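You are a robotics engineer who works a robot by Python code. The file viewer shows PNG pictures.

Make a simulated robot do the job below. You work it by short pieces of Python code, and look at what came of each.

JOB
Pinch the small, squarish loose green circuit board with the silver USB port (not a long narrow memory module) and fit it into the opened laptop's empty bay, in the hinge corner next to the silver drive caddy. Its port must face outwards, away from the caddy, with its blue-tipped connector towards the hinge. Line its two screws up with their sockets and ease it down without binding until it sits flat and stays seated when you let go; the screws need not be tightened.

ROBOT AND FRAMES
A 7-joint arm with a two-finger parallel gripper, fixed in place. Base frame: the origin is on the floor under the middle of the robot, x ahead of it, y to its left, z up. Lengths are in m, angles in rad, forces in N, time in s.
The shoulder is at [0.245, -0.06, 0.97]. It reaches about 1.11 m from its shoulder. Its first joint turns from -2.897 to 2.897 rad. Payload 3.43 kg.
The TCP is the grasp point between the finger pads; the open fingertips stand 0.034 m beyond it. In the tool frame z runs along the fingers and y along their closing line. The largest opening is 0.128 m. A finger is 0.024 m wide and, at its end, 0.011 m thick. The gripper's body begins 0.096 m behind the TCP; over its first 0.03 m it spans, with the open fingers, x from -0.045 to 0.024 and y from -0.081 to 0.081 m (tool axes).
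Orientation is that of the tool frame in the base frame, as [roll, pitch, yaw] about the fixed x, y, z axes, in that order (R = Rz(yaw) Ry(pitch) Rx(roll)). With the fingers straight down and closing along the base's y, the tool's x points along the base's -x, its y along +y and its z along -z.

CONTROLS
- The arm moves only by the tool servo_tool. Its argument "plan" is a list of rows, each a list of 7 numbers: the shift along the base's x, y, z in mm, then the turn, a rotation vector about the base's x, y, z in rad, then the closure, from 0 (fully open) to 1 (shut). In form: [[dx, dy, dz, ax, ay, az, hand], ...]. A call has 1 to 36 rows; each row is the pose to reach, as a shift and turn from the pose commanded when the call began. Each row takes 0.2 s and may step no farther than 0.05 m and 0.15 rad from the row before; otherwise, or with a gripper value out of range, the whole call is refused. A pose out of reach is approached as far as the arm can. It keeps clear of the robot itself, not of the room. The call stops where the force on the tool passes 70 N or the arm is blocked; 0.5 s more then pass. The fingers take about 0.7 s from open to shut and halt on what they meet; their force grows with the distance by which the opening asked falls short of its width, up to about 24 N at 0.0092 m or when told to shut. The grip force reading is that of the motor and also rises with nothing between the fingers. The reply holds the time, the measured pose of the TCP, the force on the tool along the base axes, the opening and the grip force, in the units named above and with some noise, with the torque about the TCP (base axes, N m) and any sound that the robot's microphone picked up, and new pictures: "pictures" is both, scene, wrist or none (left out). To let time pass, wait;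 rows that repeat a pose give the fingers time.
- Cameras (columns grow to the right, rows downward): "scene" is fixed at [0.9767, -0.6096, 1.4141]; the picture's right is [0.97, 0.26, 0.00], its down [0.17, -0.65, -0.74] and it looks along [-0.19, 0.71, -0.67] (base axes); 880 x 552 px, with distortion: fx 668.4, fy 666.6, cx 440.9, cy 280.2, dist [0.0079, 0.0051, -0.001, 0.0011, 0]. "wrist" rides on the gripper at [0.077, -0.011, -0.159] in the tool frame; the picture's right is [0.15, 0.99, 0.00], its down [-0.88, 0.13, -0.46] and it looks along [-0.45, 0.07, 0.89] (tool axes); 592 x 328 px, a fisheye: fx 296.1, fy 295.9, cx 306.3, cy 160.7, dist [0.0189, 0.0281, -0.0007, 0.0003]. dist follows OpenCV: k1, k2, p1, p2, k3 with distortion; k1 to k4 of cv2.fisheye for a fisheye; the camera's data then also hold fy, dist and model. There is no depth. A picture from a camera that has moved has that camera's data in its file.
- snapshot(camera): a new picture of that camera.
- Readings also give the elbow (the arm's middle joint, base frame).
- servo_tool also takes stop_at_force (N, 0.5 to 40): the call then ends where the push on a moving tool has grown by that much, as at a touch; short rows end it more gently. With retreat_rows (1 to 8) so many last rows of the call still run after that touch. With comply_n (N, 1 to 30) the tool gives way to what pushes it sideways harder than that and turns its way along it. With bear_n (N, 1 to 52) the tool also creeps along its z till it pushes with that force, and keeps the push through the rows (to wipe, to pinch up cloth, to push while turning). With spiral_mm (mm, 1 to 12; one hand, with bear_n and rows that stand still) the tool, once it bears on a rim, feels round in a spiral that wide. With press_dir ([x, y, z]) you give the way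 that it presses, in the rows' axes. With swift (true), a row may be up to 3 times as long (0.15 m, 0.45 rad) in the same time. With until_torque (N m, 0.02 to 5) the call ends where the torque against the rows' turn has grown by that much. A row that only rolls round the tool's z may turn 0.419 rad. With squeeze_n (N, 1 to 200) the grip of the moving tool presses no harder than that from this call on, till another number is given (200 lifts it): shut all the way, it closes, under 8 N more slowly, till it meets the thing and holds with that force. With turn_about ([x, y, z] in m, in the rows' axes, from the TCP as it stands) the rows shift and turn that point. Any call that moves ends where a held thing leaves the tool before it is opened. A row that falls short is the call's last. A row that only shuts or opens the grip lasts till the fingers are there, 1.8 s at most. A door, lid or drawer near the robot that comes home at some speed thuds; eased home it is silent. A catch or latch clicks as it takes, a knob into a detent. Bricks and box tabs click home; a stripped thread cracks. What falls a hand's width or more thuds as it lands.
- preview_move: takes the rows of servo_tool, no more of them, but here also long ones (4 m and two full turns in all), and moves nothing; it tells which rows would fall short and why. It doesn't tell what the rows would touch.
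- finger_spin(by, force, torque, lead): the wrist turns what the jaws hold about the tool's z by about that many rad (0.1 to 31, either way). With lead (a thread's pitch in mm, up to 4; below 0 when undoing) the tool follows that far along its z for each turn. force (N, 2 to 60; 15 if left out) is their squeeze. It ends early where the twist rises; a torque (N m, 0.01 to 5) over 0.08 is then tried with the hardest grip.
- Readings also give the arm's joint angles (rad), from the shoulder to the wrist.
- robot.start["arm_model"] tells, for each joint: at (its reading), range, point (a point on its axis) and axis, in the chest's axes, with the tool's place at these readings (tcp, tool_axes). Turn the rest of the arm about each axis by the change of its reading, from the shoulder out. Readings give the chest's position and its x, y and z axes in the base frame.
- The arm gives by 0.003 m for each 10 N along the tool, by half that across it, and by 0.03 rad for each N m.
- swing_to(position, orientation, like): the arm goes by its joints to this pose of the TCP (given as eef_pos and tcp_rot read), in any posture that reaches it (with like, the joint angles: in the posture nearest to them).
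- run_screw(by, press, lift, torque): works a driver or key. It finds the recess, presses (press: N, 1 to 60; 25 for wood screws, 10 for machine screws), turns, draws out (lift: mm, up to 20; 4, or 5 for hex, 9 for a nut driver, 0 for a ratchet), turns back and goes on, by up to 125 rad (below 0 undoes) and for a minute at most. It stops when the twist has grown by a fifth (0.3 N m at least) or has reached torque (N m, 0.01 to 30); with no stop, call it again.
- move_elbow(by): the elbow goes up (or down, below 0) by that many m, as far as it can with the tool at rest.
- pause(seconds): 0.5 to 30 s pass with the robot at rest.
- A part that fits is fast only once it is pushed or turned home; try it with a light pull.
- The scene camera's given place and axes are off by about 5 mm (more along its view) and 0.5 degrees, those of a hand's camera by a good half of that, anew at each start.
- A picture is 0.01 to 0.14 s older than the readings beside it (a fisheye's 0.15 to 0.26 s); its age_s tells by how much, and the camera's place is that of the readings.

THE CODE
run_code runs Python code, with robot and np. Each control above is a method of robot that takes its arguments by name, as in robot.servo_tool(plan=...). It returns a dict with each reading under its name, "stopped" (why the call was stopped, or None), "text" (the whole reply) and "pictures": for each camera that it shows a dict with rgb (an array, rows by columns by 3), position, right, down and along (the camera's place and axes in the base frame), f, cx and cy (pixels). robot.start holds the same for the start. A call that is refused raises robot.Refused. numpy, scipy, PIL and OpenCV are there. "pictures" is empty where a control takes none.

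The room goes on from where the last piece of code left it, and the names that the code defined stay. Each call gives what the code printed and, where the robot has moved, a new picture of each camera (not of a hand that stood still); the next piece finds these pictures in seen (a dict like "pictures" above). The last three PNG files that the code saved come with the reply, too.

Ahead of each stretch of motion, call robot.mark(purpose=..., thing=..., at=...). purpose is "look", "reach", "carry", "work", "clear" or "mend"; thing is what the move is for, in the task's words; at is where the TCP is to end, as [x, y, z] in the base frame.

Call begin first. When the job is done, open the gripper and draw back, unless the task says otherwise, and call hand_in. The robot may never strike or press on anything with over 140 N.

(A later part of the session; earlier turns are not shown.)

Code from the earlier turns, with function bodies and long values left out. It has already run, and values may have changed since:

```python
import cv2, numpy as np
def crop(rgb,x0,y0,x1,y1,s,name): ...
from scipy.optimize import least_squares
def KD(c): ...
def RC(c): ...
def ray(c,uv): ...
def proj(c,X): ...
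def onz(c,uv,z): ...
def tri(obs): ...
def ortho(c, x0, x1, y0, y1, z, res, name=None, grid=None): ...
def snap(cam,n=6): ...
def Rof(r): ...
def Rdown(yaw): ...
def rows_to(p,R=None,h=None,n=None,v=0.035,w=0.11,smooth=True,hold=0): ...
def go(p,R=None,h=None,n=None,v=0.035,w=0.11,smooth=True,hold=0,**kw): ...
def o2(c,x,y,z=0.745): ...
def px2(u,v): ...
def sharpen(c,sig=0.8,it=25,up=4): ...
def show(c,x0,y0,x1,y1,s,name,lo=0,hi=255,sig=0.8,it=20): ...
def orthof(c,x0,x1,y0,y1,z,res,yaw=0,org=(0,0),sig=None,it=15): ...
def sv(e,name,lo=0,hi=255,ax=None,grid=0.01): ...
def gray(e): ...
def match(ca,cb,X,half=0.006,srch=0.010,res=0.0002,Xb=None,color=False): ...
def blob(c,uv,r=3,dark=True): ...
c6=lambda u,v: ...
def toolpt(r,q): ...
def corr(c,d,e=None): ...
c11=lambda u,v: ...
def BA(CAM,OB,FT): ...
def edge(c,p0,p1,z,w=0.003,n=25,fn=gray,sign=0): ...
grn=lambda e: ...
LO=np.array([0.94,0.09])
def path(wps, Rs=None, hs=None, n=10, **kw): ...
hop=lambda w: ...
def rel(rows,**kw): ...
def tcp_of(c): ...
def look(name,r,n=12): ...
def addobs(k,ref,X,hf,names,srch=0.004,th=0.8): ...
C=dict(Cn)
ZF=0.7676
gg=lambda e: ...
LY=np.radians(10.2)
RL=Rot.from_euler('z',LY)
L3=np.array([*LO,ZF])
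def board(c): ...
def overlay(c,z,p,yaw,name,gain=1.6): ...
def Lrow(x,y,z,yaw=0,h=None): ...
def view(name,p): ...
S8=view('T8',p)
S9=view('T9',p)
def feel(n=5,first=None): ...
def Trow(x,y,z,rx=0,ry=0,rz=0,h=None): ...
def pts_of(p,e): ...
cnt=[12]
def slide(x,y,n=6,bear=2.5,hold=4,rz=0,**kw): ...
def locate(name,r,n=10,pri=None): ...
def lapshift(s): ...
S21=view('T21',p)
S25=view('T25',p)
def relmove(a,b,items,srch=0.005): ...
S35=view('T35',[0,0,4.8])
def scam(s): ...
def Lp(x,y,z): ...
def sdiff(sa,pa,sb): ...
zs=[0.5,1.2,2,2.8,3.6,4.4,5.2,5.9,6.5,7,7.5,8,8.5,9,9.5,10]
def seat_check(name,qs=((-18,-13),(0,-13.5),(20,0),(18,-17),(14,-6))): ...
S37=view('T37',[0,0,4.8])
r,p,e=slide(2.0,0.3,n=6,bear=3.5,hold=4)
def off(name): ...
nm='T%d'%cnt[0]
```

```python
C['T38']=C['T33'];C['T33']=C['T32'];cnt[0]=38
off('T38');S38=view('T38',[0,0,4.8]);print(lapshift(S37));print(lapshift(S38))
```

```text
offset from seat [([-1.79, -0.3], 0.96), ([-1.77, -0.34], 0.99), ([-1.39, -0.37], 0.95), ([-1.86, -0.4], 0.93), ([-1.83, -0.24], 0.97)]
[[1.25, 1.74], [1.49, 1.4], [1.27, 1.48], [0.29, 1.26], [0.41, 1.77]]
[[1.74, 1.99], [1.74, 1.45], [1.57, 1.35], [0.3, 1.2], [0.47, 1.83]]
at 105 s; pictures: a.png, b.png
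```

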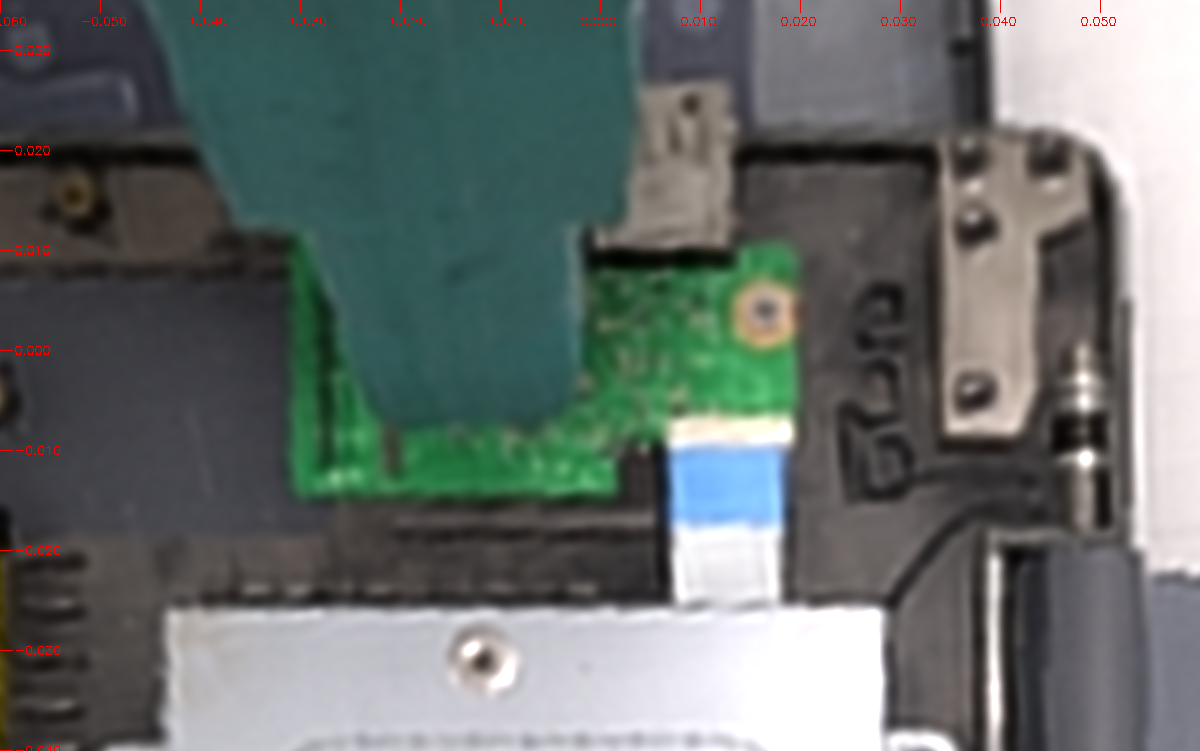

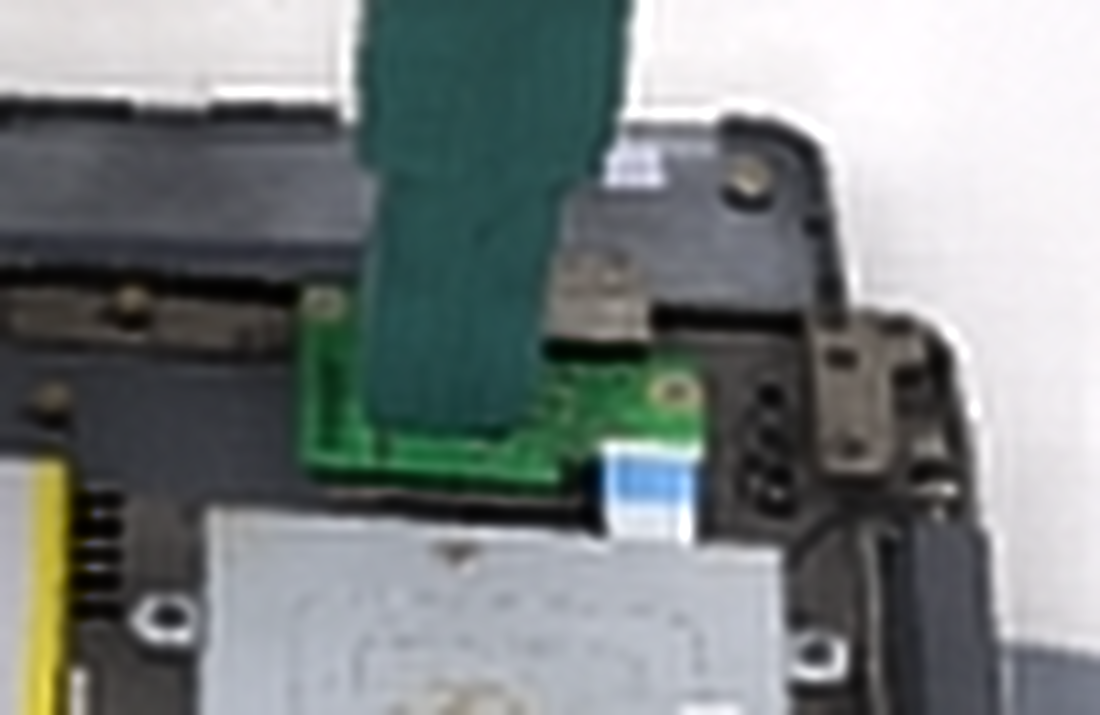

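```python
robot.mark(purpose='mend',thing='press the board home in the bay',at=[0.929,0.093,0.8063])
r,p,e=slide(0.5,-0.2,n=4,bear=13.0,hold=6)
off('T39');S39=view('T39',[0,0,4.8]);print(lapshift(S39))
```

```text
time: 107.5
eef_pos: [0.9287, 0.0929, 0.8064]
tcp_rot: [3.139, 0.003, -1.389]
force: [-1.5, 0.2, 11.4]
mean force: [-3.41, 0.72, 12.87]
torque: [-0.03, 0.01, -0.02]
opening: 0.0
grasp_force: 19.4
  F_L [-3.23  1.31 12.87] T_L [-0.028  0.015 -0.02 ]
T39 [0.9285 0.0935 0.807 ] [ 3.1366  0.003  -1.3882]
  n 16 rms 0.16 BOARD [-13.01   0.49   8.05] [ 0.1  -0.17  0.73] slip [None, [1.51, 1.97], None, [-2.0, 1.56]] dyaw 0.63
  Atip [-35.26  13.62   3.61] Btip [9.1  1.38 3.72] fing+ [22.96  3.96  5.66] fing- [-49.04   3.04   5.45]
offset from seat [([-1.79, -0.3], 0.96), ([-1.75, -0.33], 0.99), ([-1.41, -0.37], 0.95), ([-1.89, -0.4], 0.93), ([-1.85, -0.28], 0.96)]
[[2.16, 1.9], [2.38, 1.34], [1.97, 1.13], [0.33, 1.15], [0.57, 1.9]]
at 108 s; pictures: scene, wrist, a.png, b.png
```

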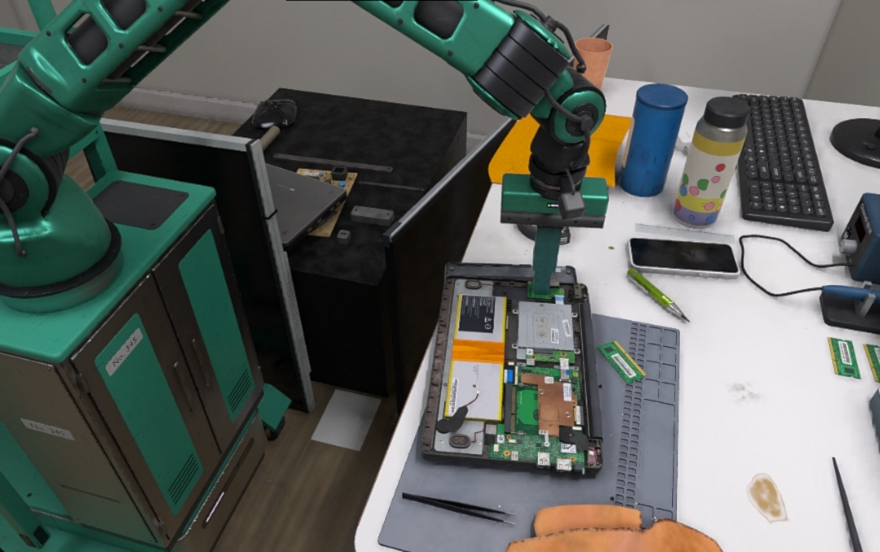

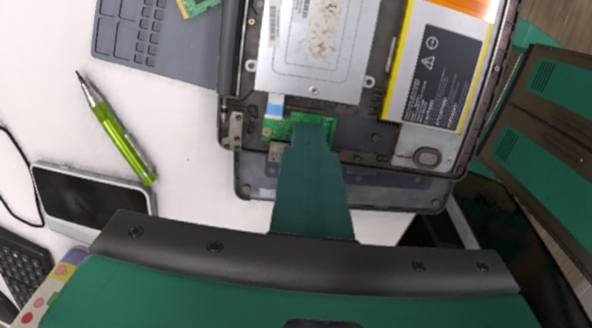

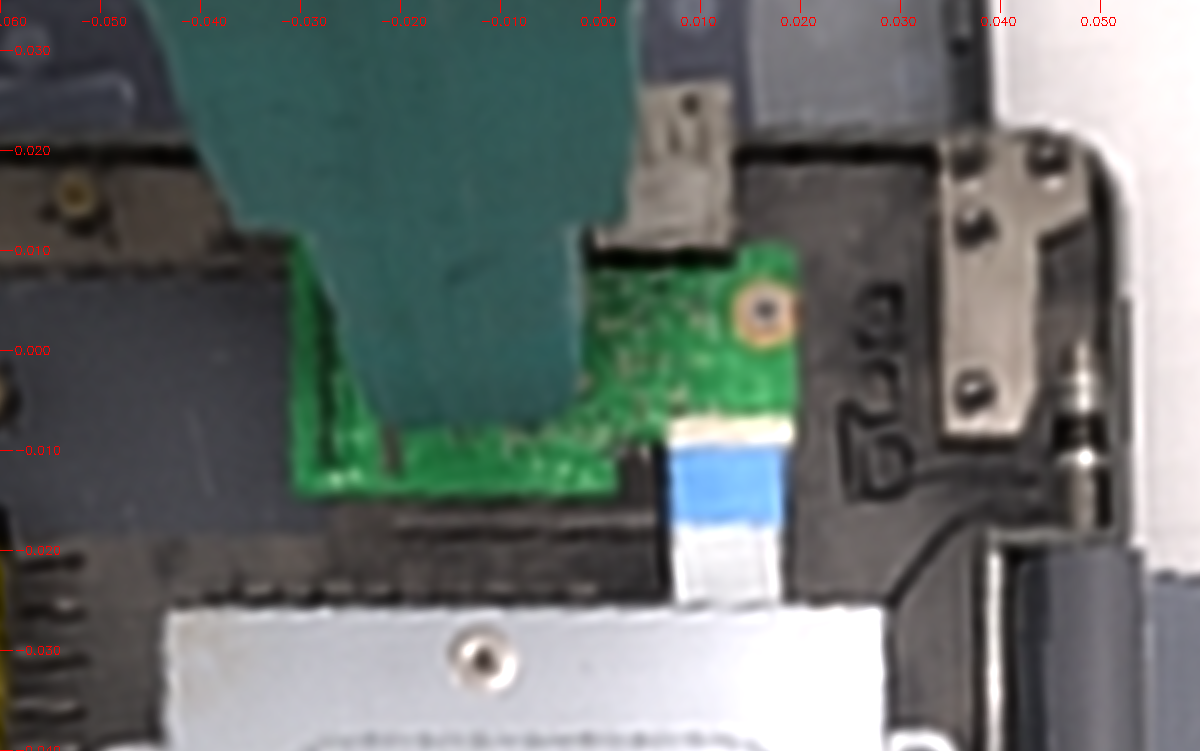

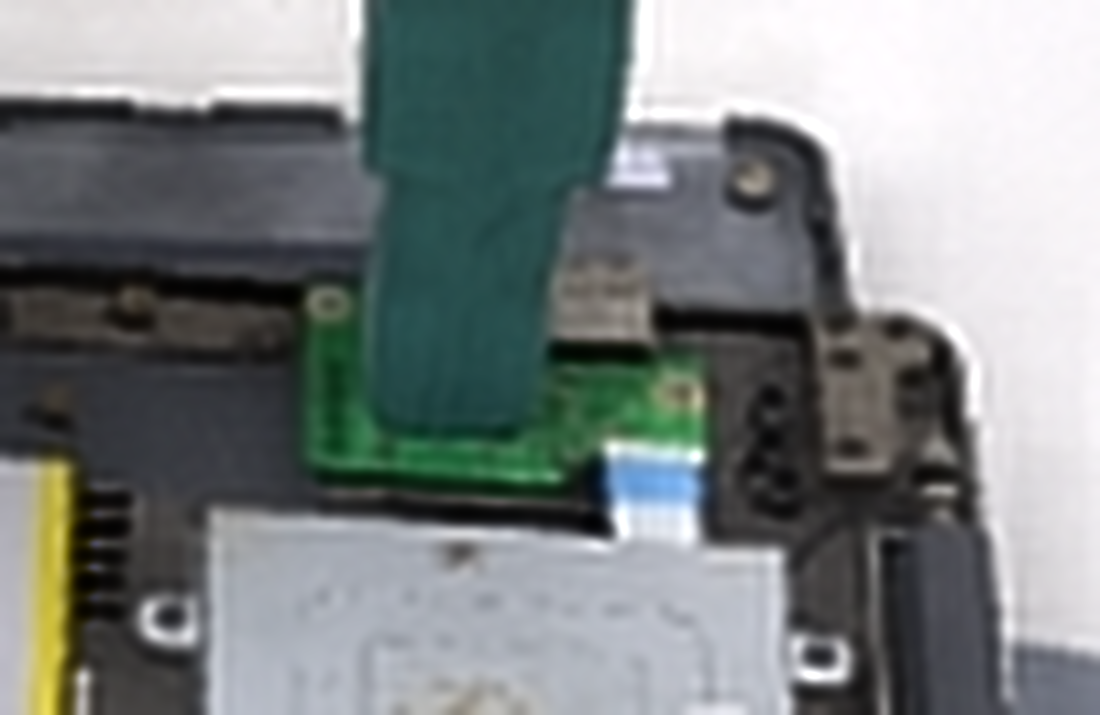

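```python
def rigid(ref,name,items,srch=0.005,th=0.88,at=(-4,3)):
    A=[];D=[]
    for X,hf in items:
        Y,s=match(C[ref],C[name],X,hf,srch)
        if s>th:A.append(RL.inv().apply(X-L3)[:2]*1000-at);D.append(RL.inv().apply(Y-X)[:2]*1000)
    A=np.array(A);D=np.array(D)
    if len(A)<2:return None
    s=least_squares(lambda q:((q[:2]+np.radians(q[2])*np.c_[-A[:,1],A[:,0]]-D)/0.15).ravel(),[0,0,0],loss='soft_l1')
    return s.x.round(2),len(A),round(float(np.std(s.fun)*.15),2)
c=C['T32']
cov=[(onz(c,np.array(uv,float),z),hf) for uv,z,hf in(((279,194),0.7563,.008),((446,198),0.7543,.005),((427,178),0.754,.005),((281,171),0.754,.005),((296,202),0.758,.004),((450,208),0.758,.005),((413,209),0.758,.005))]
wor=[(onz(c,np.array(uv,float),z),hf) for uv,z,hf in(((100,53),0.7512,.008),((125,30),0.7512,.012),((150,188),0.76,.008),((150,180),0.755,.008),((82,73),0.751,.006),((42,165),0.76,.008),((200,8),0.753,.006),((160,30),0.7512,.01))]
for n in('T21','T24','T27','T28','T29','T30','T34','T35','T37','T38','T39'):
    print(n,'cover',rigid('T32',n,cov),'world',rigid('T32',n,wor))
brd=[(Lp(q[0]-3.8,q[1]+3.05,z),.004) for q,z in(((-7,13),4.8),((-18,-10),4.8),((-3,-6),4.8),((17,-1),4.8),((18,-16),5.8),((-20,12),4.8),((12,15),8.4),((-15,0),4.8),((4,0),4.8))]
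for n in('T27','T29','T30','T34','T35'):print(n,'board',rigid('T32',n,brd,th=0.8))
```

```text
T21 cover (array([-0.23,  0.05,  0.19]), 7, 0.75) world (array([-1.03,  0.22,  0.36]), 7, 0.27)
T24 cover (array([-0.15,  0.08,  0.14]), 7, 0.48) world (array([-0.62,  0.57,  0.27]), 8, 0.24)
T27 cover (array([-0.08,  0.13,  0.09]), 7, 0.34) world (array([-0.4 ,  0.62,  0.2 ]), 8, 0.47)
T28 cover (array([-0.06,  0.13,  0.08]), 7, 0.37) world (array([-0.2 ,  0.74,  0.11]), 8, 0.39)
T29 cover (array([0.02, 0.08, 0.03]), 7, 0.13) world (array([-0.01,  0.43,  0.04]), 8, 0.41)
T30 cover (array([0.03, 0.14, 0.08]), 7, 0.26) world (array([-0.08,  0.29,  0.07]), 8, 0.24)
T34 cover (array([-1.97, -0.53,  0.64]), 6, 0.74) world (array([-2.77, -0.73,  0.65]), 8, 0.18)
T35 cover (array([-2.03, -0.42,  0.55]), 7, 0.79) world (array([-2.52, -0.44,  0.53]), 7, 0.14)
T37 cover (array([-1.71, -0.36,  0.53]), 4, 0.4) world (array([-2.03, -0.25,  0.53]), 7, 0.28)
T38 cover (array([-1.69, -0.48,  0.53]), 4, 0.62) world (array([-2.63, -0.61,  0.73]), 7, 0.21)
T39 cover (array([-1.76, -0.47,  0.52]), 4, 0.59) world (array([-3.22, -0.41,  0.81]), 7, 0.09)
T27 board (array([0.02, 0.01, 0.07]), 9, 0.13)
T29 board (array([ 0.04, -0.02, -0.04]), 9, 0.03)
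T30 board (array([ 0.6 ,  0.57, -0.13]), 9, 0.06)
T34 board (array([-1.81, -0.27,  0.44]), 7, 0.44)
T35 board (array([-1.91, -0.29,  0.34]), 6, 0.15)
at 108 s; pictures: none, as the robot has not moved
```

```python
ax=(0.02,0.07,-0.03,0.03,0.0001)
sv(np.hstack([orthof(C[n],*ax[:4],ZF+0.004,ax[4],LY,LO,sig=0.8) for n in('W2','T39')]),'c.png',0,200,ax,0.005)
robot.mark(purpose='mend',thing='laptop chassis, to line its sockets up with the board again',at=[0.951,0.097,0.813])
ho=hop(0.094)
r=rel([Trow(-0.7,0.3,3),Trow(-1.0,0.3,6.5),Trow(-1,0.3,10.5),Trow(0,0.3,13.5),Trow(4,0.4,15,h=0.8),Trow(11,0.5,15,h=0.5),Trow(18,0.6,14.5,h=ho),Trow(21.8,0.7,13.5,h=ho),Trow(22.6,0.7,12.5,h=ho),Trow(22.6,0.7,11.8,h=ho),Trow(22.6,0.7,11.3,h=ho)],squeeze_n=200)
p,e=locate('T40',r);S40=view('T40',[0,0,4.8]);print(rigid('T32','T40',brd,th=0.8),rigid('T32','T40',cov))
```

```text
time: 109.8
eef_pos: [0.9513, 0.0961, 0.8126]
tcp_rot: [3.134, 0.003, -1.392]
force: [1.1, 0.1, 0.9]
torque: [-0.03, 0.01, 0.0]
opening: 0.0939
grasp_force: 0.1
T40 [0.9514 0.0977 0.8137] [ 3.1327  0.0047 -1.3895]
  n 16 rms 0.22 BOARD [ 9.38  1.63 13.87] [-0.06  0.34  0.72] slip [None, [0.77, -1.78], None, [0.62, 2.25]] dyaw 0.7
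(array([-1.92, -0.38,  0.42]), 5, 0.32) (array([-2.62, -0.91,  0.5 ]), 4, 0.16)
at 110 s; pictures: scene, wrist, c.png, a.png, b.png
```

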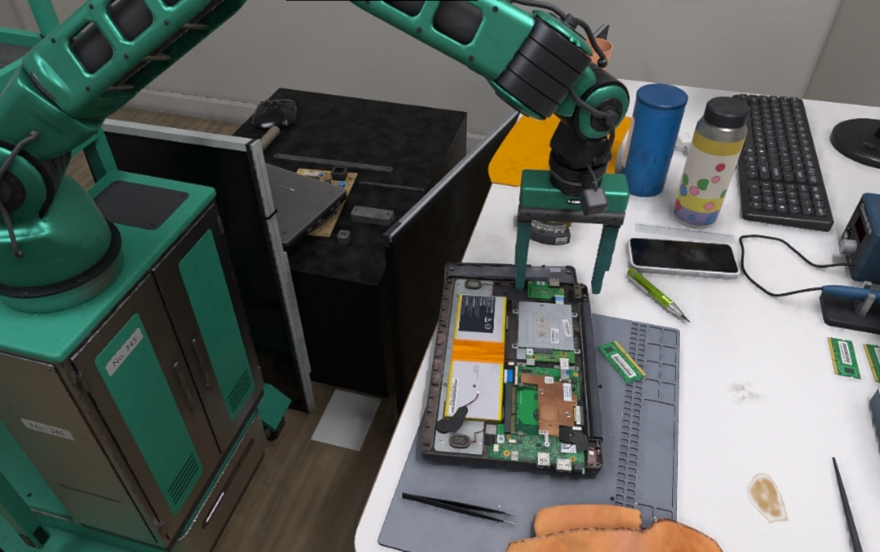

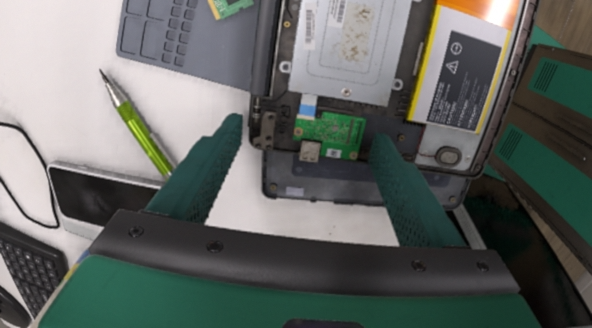

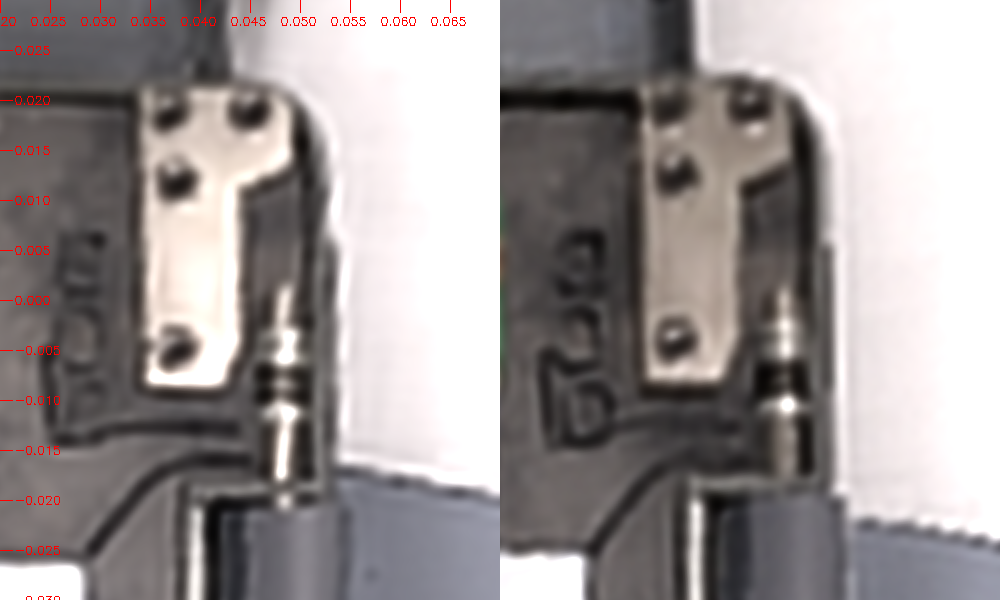

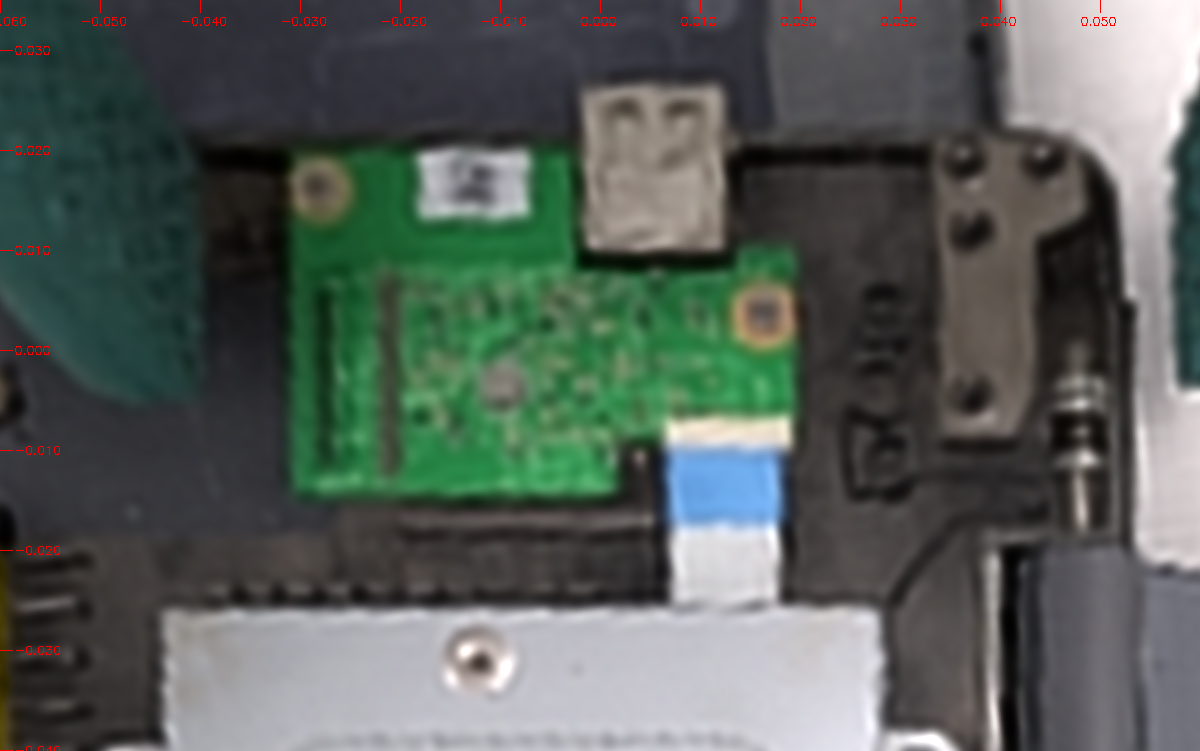

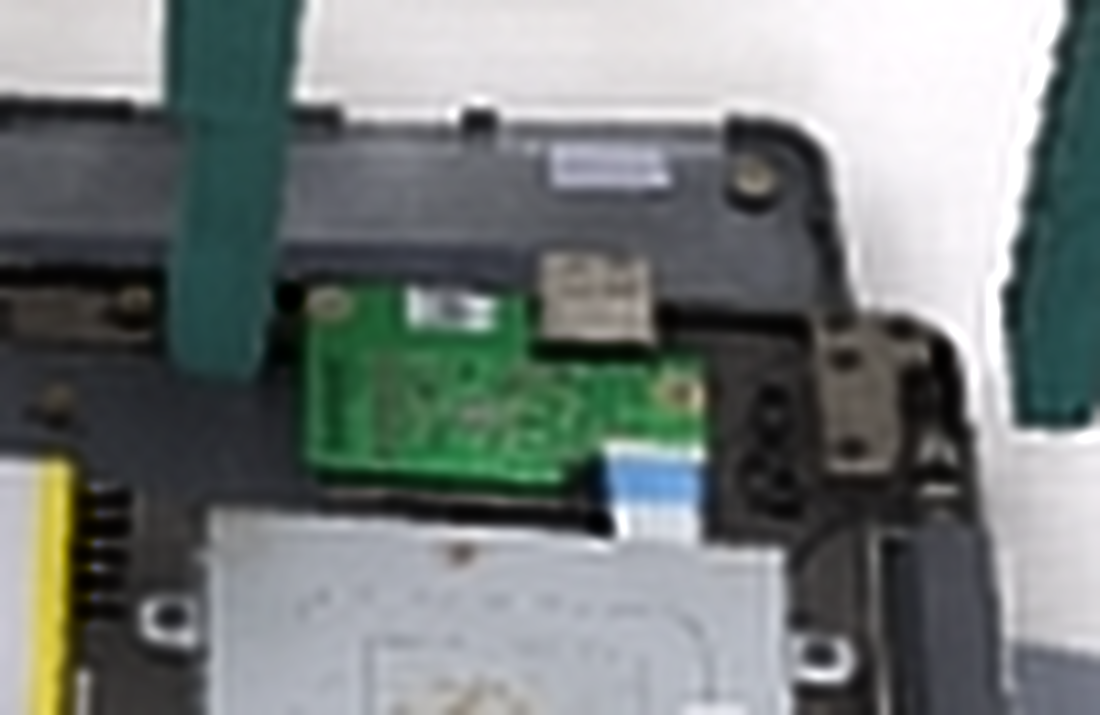

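```python
robot.mark(purpose='mend',thing='laptop chassis, to line its sockets up with the board again',at=[0.953,0.0964,0.804])
zs=[1,2.4,3.8,5,6,6.9,7.6,8.1,8.5]
r=rel([Trow(1.8*min(1,z/2.4),-0.3*min(1,z/2.4),-z,ry=-0.2*min(1,z/2.4)) for z in zs],stop_at_force=3.5)
p,e=locate('T41',r)
if not r['stopped'] and abs(p[0]-11.2)<1.5 and p[2]<6:
    dx=float(11.2-p[0])
    r=rel([Trow(dx,0,0),Trow(dx,0,0,h=hop(0.080)),Trow(dx,0,0,h=hop(0.080)),Trow(dx,0,0,h=hop(0.080))],squeeze_n=1.5)
    p,e=locate('T42',r);S42=view('T42',[0,0,4.8]);print(rigid('T32','T42',brd,th=0.8),rigid('T40','T42',cov))
```

```text
time: 112.1
eef_pos: [0.954, 0.0982, 0.8041]
tcp_rot: [3.141, -0.004, -1.391]
force: [0.3, -0.3, 0.1]
torque: [-0.02, -0.01, 0.01]
opening: 0.0939
grasp_force: 0.0
T41 [0.9539 0.0994 0.8036] [-3.1411 -0.0022 -1.3908]
  n 16 rms 0.24 BOARD [11.3   2.44  4.6 ] [-0.41 -0.16  0.71] slip [[0.75, -1.07], [-3.09, 3.4], None, None] dyaw 0.76
time: 113.7
eef_pos: [0.9543, 0.0978, 0.8039]
tcp_rot: [3.137, 0.0, -1.392]
force: [0.6, -0.6, -0.2]
mean force: [0.39, 0.27, 0.03]
torque: [0.0, 0.02, 0.0]
opening: 0.0808
grasp_force: 0.3
heard: pop
T42 [0.9549 0.0981 0.8039] [ 3.1399  0.0007 -1.3931]
  n 16 rms 0.3 BOARD [11.95  1.71  3.96] [-0.25 -0.08  0.59] slip [None, None, [0.08, -2.39], None] dyaw 0.78
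(array([ 3.41, -0.31,  0.98]), 7, 0.16) (array([0.07, 0.05, 0.03]), 6, 0.21)
at 114 s; pictures: scene, wrist, a.png, b.png
```

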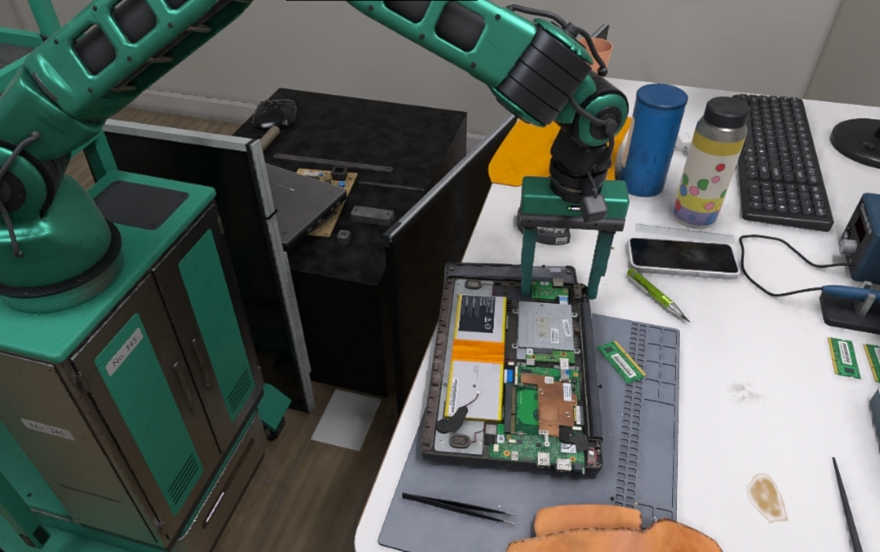

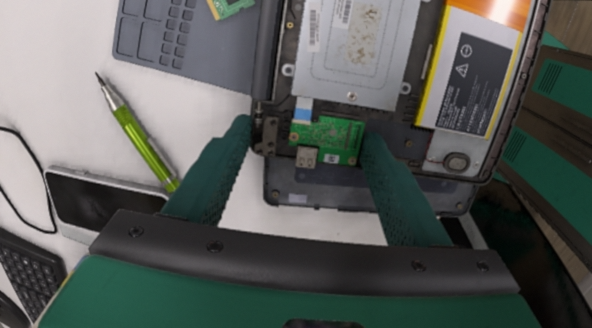

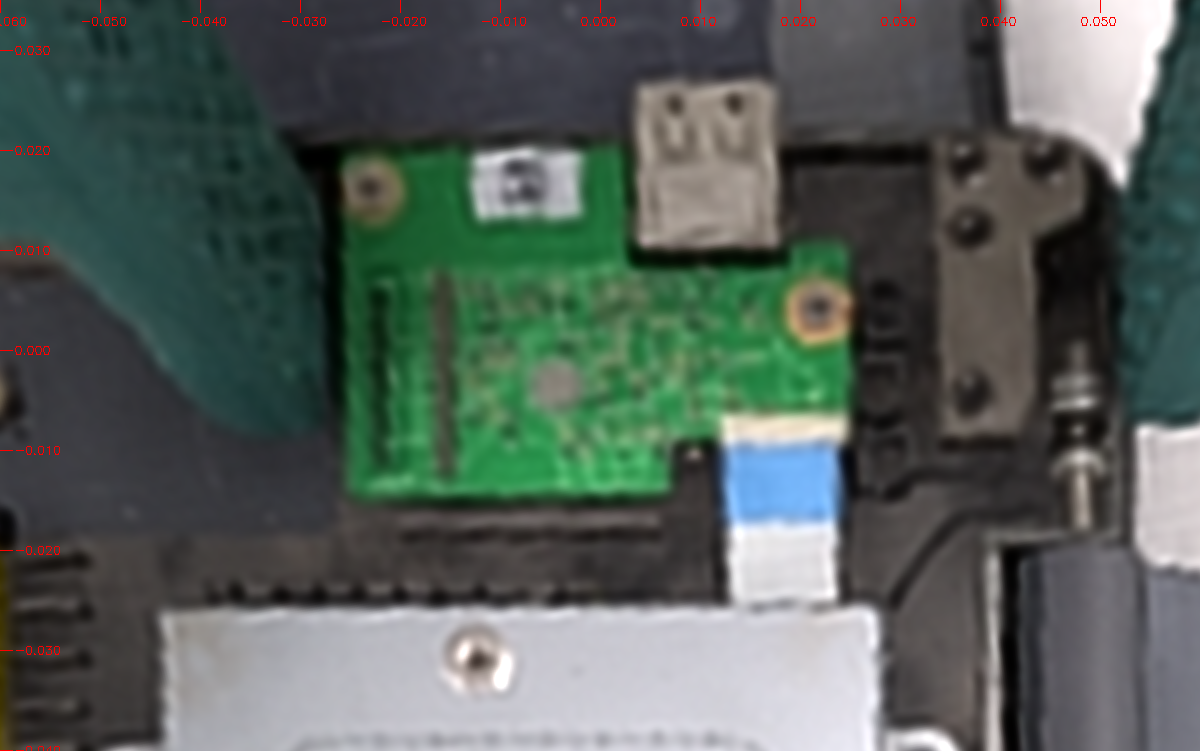

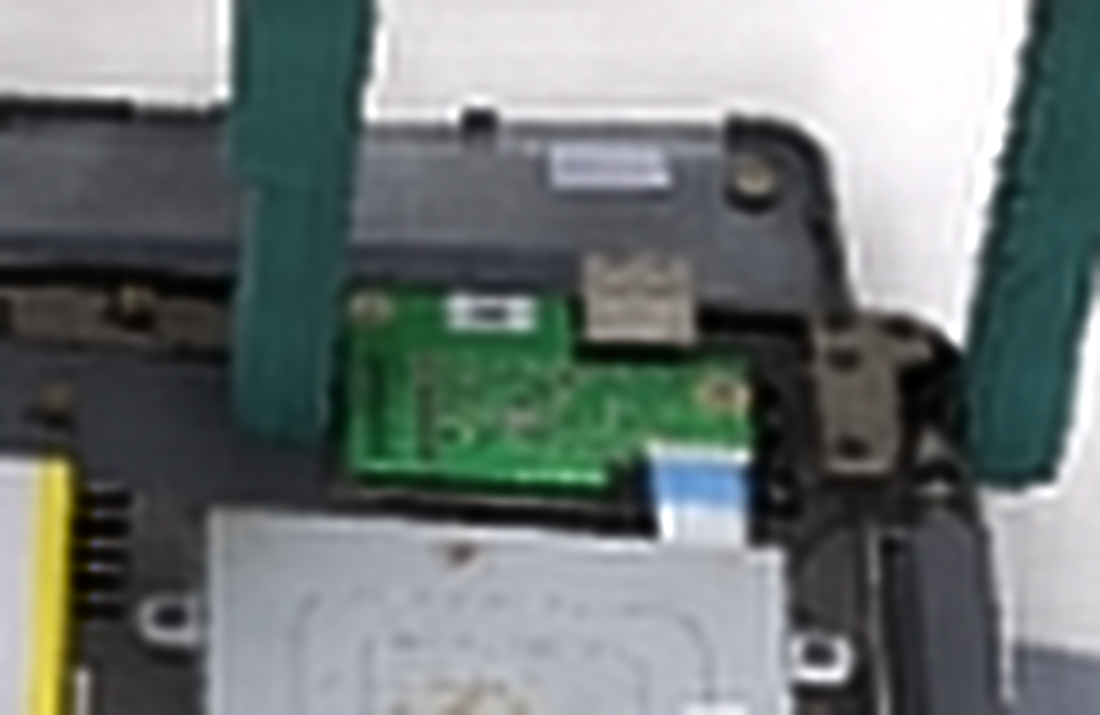

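```python
robot.mark(purpose='mend',thing='slide the board\'s screws back onto their sockets',at=[0.932,0.093,0.812])
r=rel([Trow(0.5,0,2),Trow(0.7,0,6),Trow(0.5,0,10),Trow(-2,0,12.5),Trow(-7,-0.2,13.5,h=0.7),Trow(-13,-0.5,13.5,h=1),Trow(-18.5,-0.8,13,h=1),Trow(-21.5,-1,12,h=1),Trow(-22.7,-1,11,h=1),Trow(-22.7,-1,10,h=1)],squeeze_n=200)
p,e=locate('T43',r);print(rigid('T32','T43',[brd[3],brd[4],(Lp(-24,-11,4.8),.004)],srch=0.006,th=0.7))
```

```text
time: 116.0
eef_pos: [0.9326, 0.0929, 0.8138]
tcp_rot: [3.137, -0.006, -1.389]
force: [-0.2, 0.4, -0.1]
torque: [0.04, -0.03, -0.03]
opening: 0.0001
grasp_force: 15.4
T43 [0.9317 0.0921 0.814 ] [ 3.1374 -0.0048 -1.3889]
  n 16 rms 0.17 BOARD [-10.36   0.15  16.48] [-0.24 -0.16  0.7 ] slip [None, None, [-0.56, 1.82], None] dyaw 0.65
(array([2.21, 1.61, 6.36]), 3, 1.33)
at 116 s; pictures: scene, wrist
```

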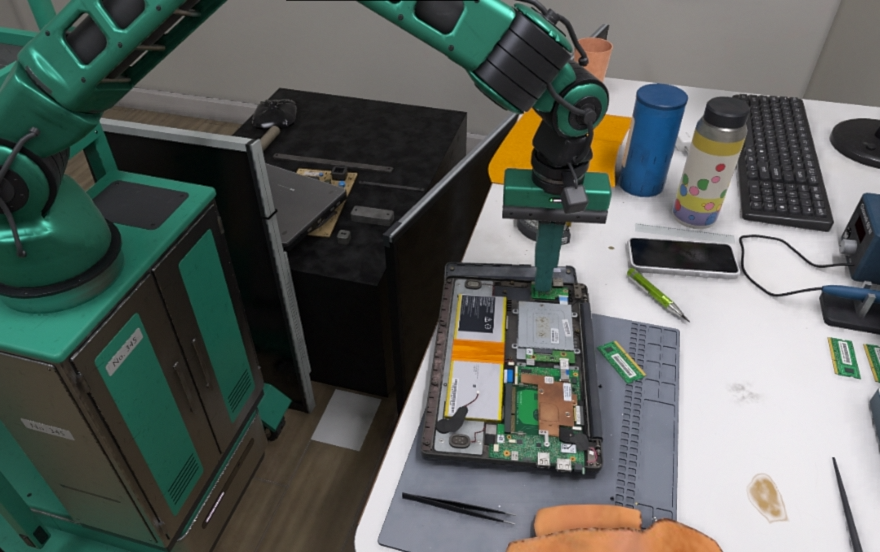

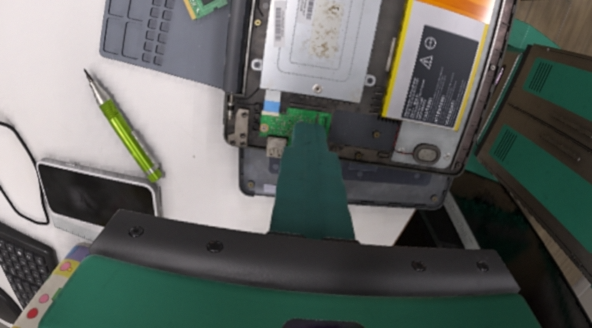

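```python
b40=[(Lp(q[0]-5.68,q[1]+2.74,z),hf) for q,z,hf in(((21,0.6),4.8,.004),((18,-13),5.8,.0045),((11,-5),4.8,.004),((15,9),8.4,.003),((-22,-14.5),4.8,.0035),((4,-14.5),4.8,.0035))]
def where(name):
    o=rigid('T40',name,b40,srch=0.007,th=0.78,at=(-5.68,2.74));print('board centre',o[0]+[-5.68,2.74,0.35],o[1:]);return o[0]+[-5.68,2.74,0.35]
robot.mark(purpose='mend',thing='slide the board\'s screws back onto their sockets',at=[0.929,0.0923,0.8065])
zs=[1,2.4,3.8,5,6,6.7,7.3,7.8,8.3,8.8,9.3,9.8,10.3]
r=rel([Trow(0,0,-z,rx=0.2*min(1,z/4),ry=0.1*min(1,z/4)) for z in zs],stop_at_force=3.0)
p,e=locate('T44',r);where('T44');cnt[0]=44
if r['stopped']:
    r,p,e=slide(-3.6,0.1,n=9,bear=3.0,hold=4)
    where('T45');S45=view('T45',[0,0,4.8]);print(lapshift(S45))
```

```text
time: 118.7
eef_pos: [0.9307, 0.0915, 0.807]
tcp_rot: [3.136, 0.005, -1.39]
force: [1.4, -0.4, 0.1]
torque: [0.02, -0.04, 0.0]
opening: 0.0001
grasp_force: 15.6
stopped in row 11: the force on the tool changed by as much as was asked; the commanded pose now lies on the row's line, as far along as the tool got
T44 [0.9295 0.0928 0.8069] [ 3.1371  0.0055 -1.3863]
  n 16 rms 0.13 BOARD [-11.55  -0.09   8.29] [ 0.26 -0.14  0.7 ] slip [None, None, None, None] dyaw 0.5
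board centre [-0.24  2.86  0.48] (5, 0.24)
time: 121.5
eef_pos: [0.9278, 0.0913, 0.8075]
tcp_rot: [3.134, 0.005, -1.39]
force: [0.5, -1.5, 0.7]
mean force: [0.12, -1.32, 3.09]
torque: [-0.06, -0.01, 0.01]
opening: 0.0001
grasp_force: 15.1
heard: snap
  F_L [-0.12 -1.32  3.09] T_L [-0.061  0.001  0.01 ]
T45 [0.9266 0.0929 0.8081] [ 3.1366  0.0038 -1.3876]
  n 16 rms 0.15 BOARD [-14.92  -0.03   8.58] [ 0.25 -0.17  0.58] slip [None, None, None, None] dyaw 0.45
  Atip [-37.15  13.17   4.17] Btip [7.18 0.81 4.25] fing+ [21.05  3.35  6.2 ] fing- [-50.95   2.62   5.98]
board centre [-3.48  2.99  0.45] (5, 0.27)
[[2.01, 2.11], [2.11, 1.55], [1.83, 1.44], [0.36, 1.26], [0.6, 1.96]]
at 122 s; pictures: scene, wrist, a.png, b.png
```

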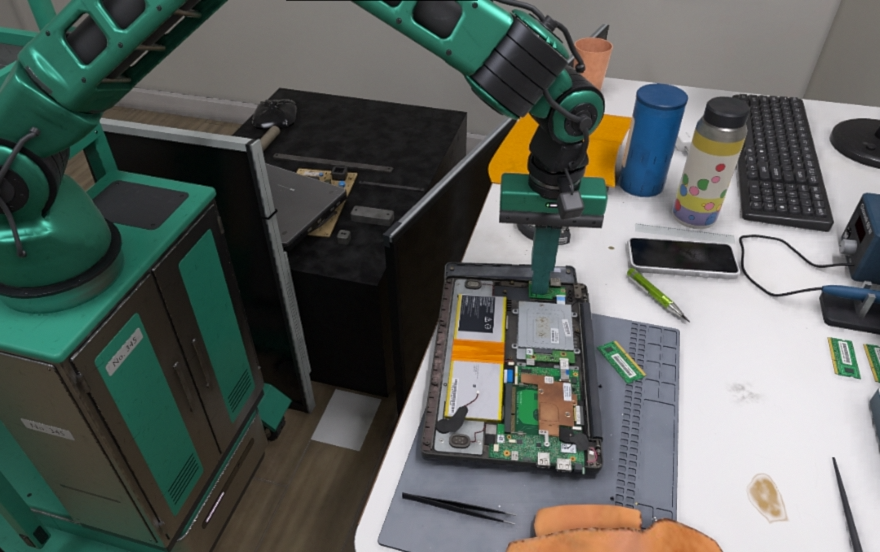

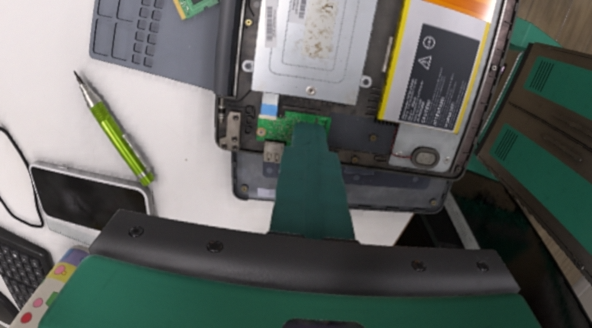

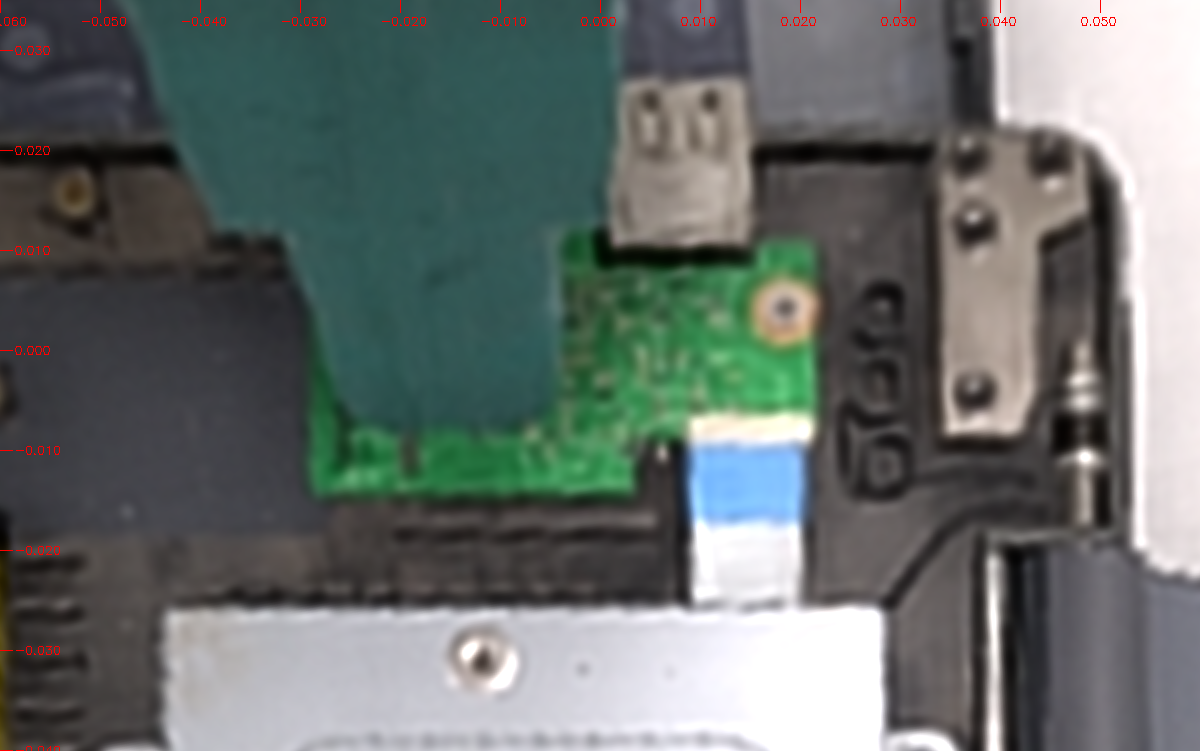

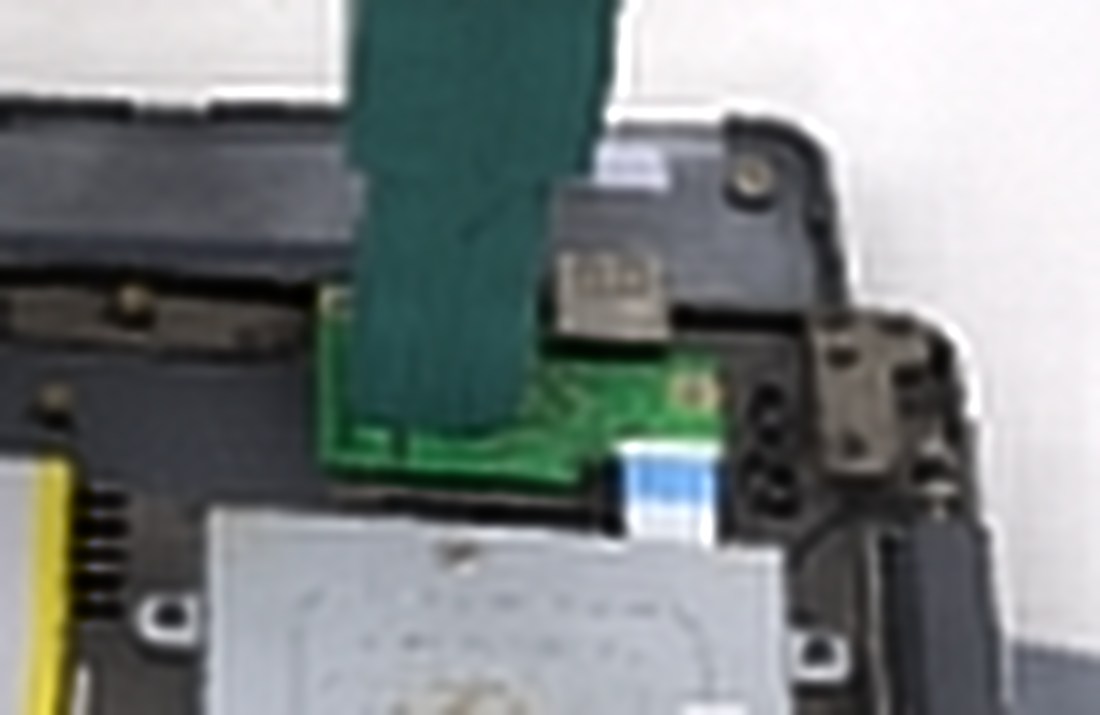

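```python
b37=[(Lp(q[0]-5.66,q[1]+2.75,z),hf) for q,z,hf in(((21,0.6),4.8,.004),((18,-13),5.8,.0045),((11,-5),4.8,.004),((15,9),8.4,.003),((-22,-14.5),4.8,.003),((4,-14.5),4.8,.003))]
def where2(name):
    o=rigid('T39',name,b37,srch=0.005,th=0.8,at=(-5.66,2.75));print('board centre (ref T39)',o[0]+[-5.6,2.75,0.35],o[1:])
where2('T45')
robot.mark(purpose='work',thing='press the board home in the bay',at=[0.9278,0.0911,0.807])
r,p,e=slide(0,-0.3,n=2,bear=14.0,hold=8)
where('T46');where2('T46');S46=view('T46',[0,0,4.8]);print(lapshift(S46))
```

```text
board centre (ref T39) [-3.74  2.93  0.57] (6, 0.08)
time: 123.8
eef_pos: [0.928, 0.0913, 0.8072]
tcp_rot: [3.14, 0.003, -1.392]
force: [-1.2, 0.4, 14.3]
mean force: [-2.59, 0.01, 13.97]
torque: [-0.13, -0.06, -0.02]
opening: 0.0001
grasp_force: 15.8
  F_L [-2.55  0.47 13.97] T_L [-0.139 -0.036 -0.02 ]
T46 [0.9278 0.092  0.8074] [ 3.1413  0.003  -1.387 ]
  n 16 rms 0.22 BOARD [-14.78   0.18   8.37] [ 0.18 -0.28  0.75] slip [None, None, None, None] dyaw 0.59
  Atip [-37.03  13.3    3.9 ] Btip [7.33 1.08 4.08] fing+ [21.19  3.65  6.05] fing- [-50.8    2.72   5.7 ]
board centre [-3.48  3.01  0.48] (5, 0.23)
board centre (ref T39) [-3.75  2.94  0.53] (6, 0.16)
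[[2.22, 1.93], [2.53, 1.44], [2.09, 1.28], [0.38, 1.24], [0.61, 2.03]]
at 124 s; pictures: scene, wrist, a.png, b.png
```

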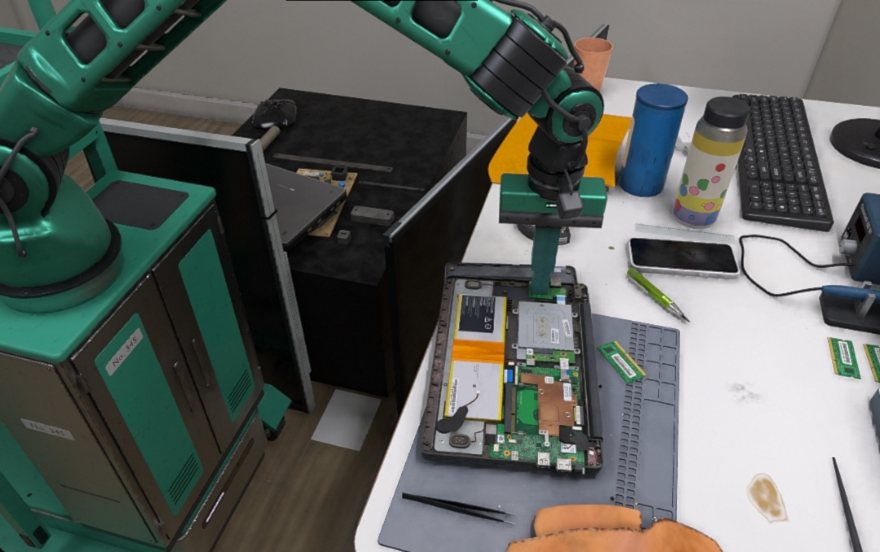

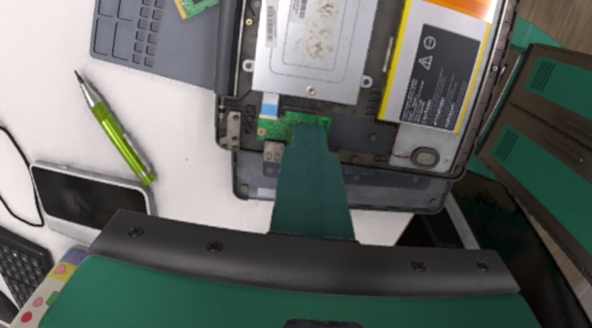

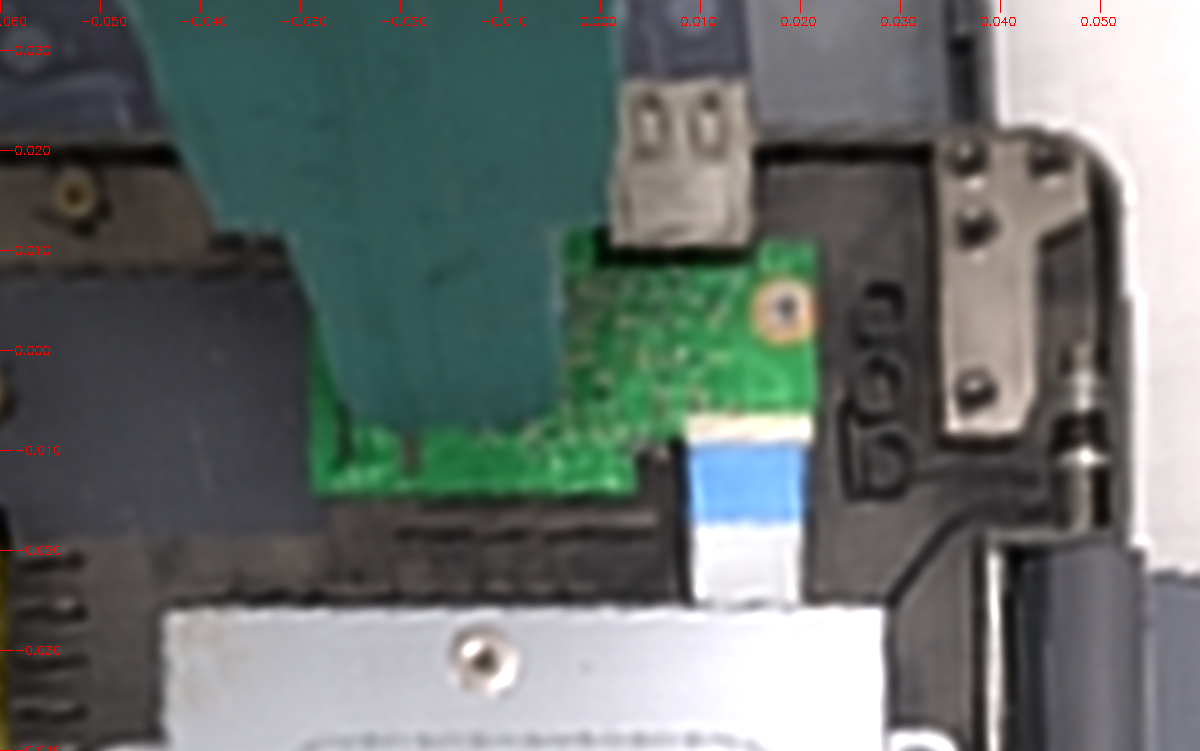

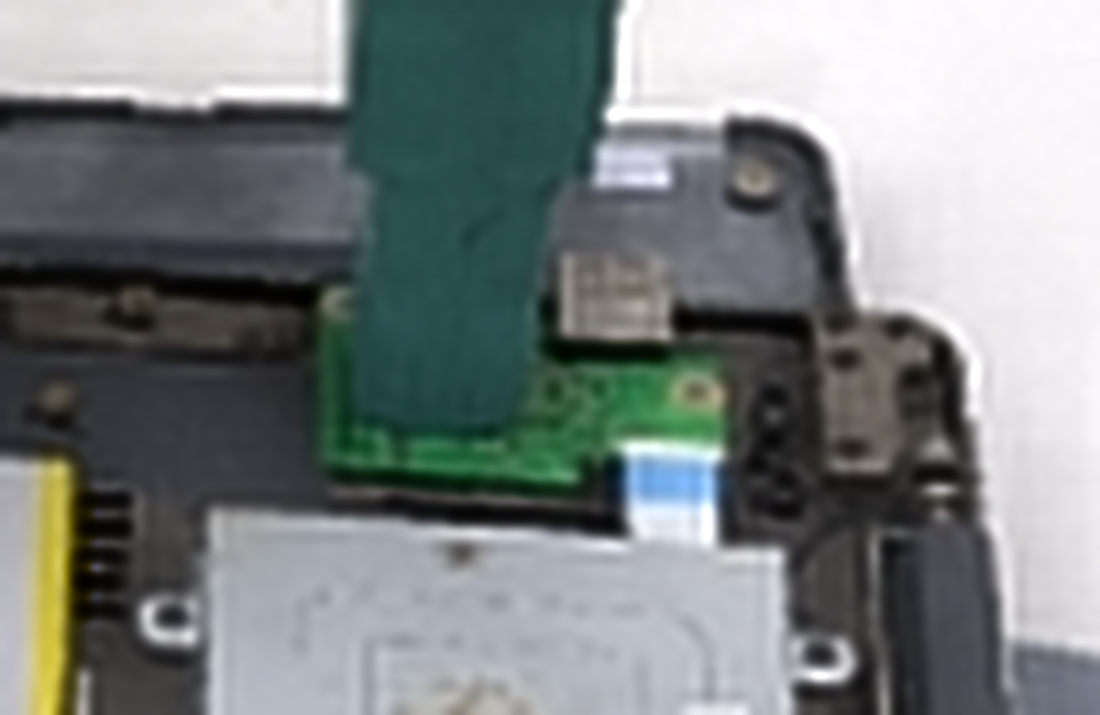

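```python
robot.mark(purpose='clear',thing='small green circuit board seated in the bay',at=[0.9278,0.0913,0.816])
r=rel([Trow(-0.1,0,2),Trow(-0.2,0,4),Trow(-0.2,0,5.7),Trow(-0.2,0,7.3),Trow(-0.2,0,9.5),Trow(-0.2,0,12.5),Trow(-0.2,0,15)])
p,e=locate('T47',r);where('T47');where2('T47');S47=view('T47',[0,0,4.8]);print(lapshift(S47))
```

```text
time: 125.7
eef_pos: [0.928, 0.0922, 0.8147]
tcp_rot: [3.139, 0.004, -1.392]
force: [-0.3, -0.5, 0.5]
torque: [-0.01, 0.04, 0.05]
opening: 0.0001
grasp_force: 15.4
T47 [0.9267 0.0913 0.816 ] [ 3.1369  0.0059 -1.3863]
  n 16 rms 0.23 BOARD [-14.65  -0.25  16.87] [ 0.37 -0.2   0.7 ] slip [None, None, [2.94, 1.87], None] dyaw 0.49
board centre [-3.88  3.11  0.71] (6, 0.19)
board centre (ref T39) [-3.94  2.87  0.44] (6, 1.08)
[[2.18, 1.99], [2.5, 1.49], [2.1, 1.4], [0.37, 1.22], [0.6, 1.98]]
at 126 s; pictures: scene, wrist, a.png, b.png
```

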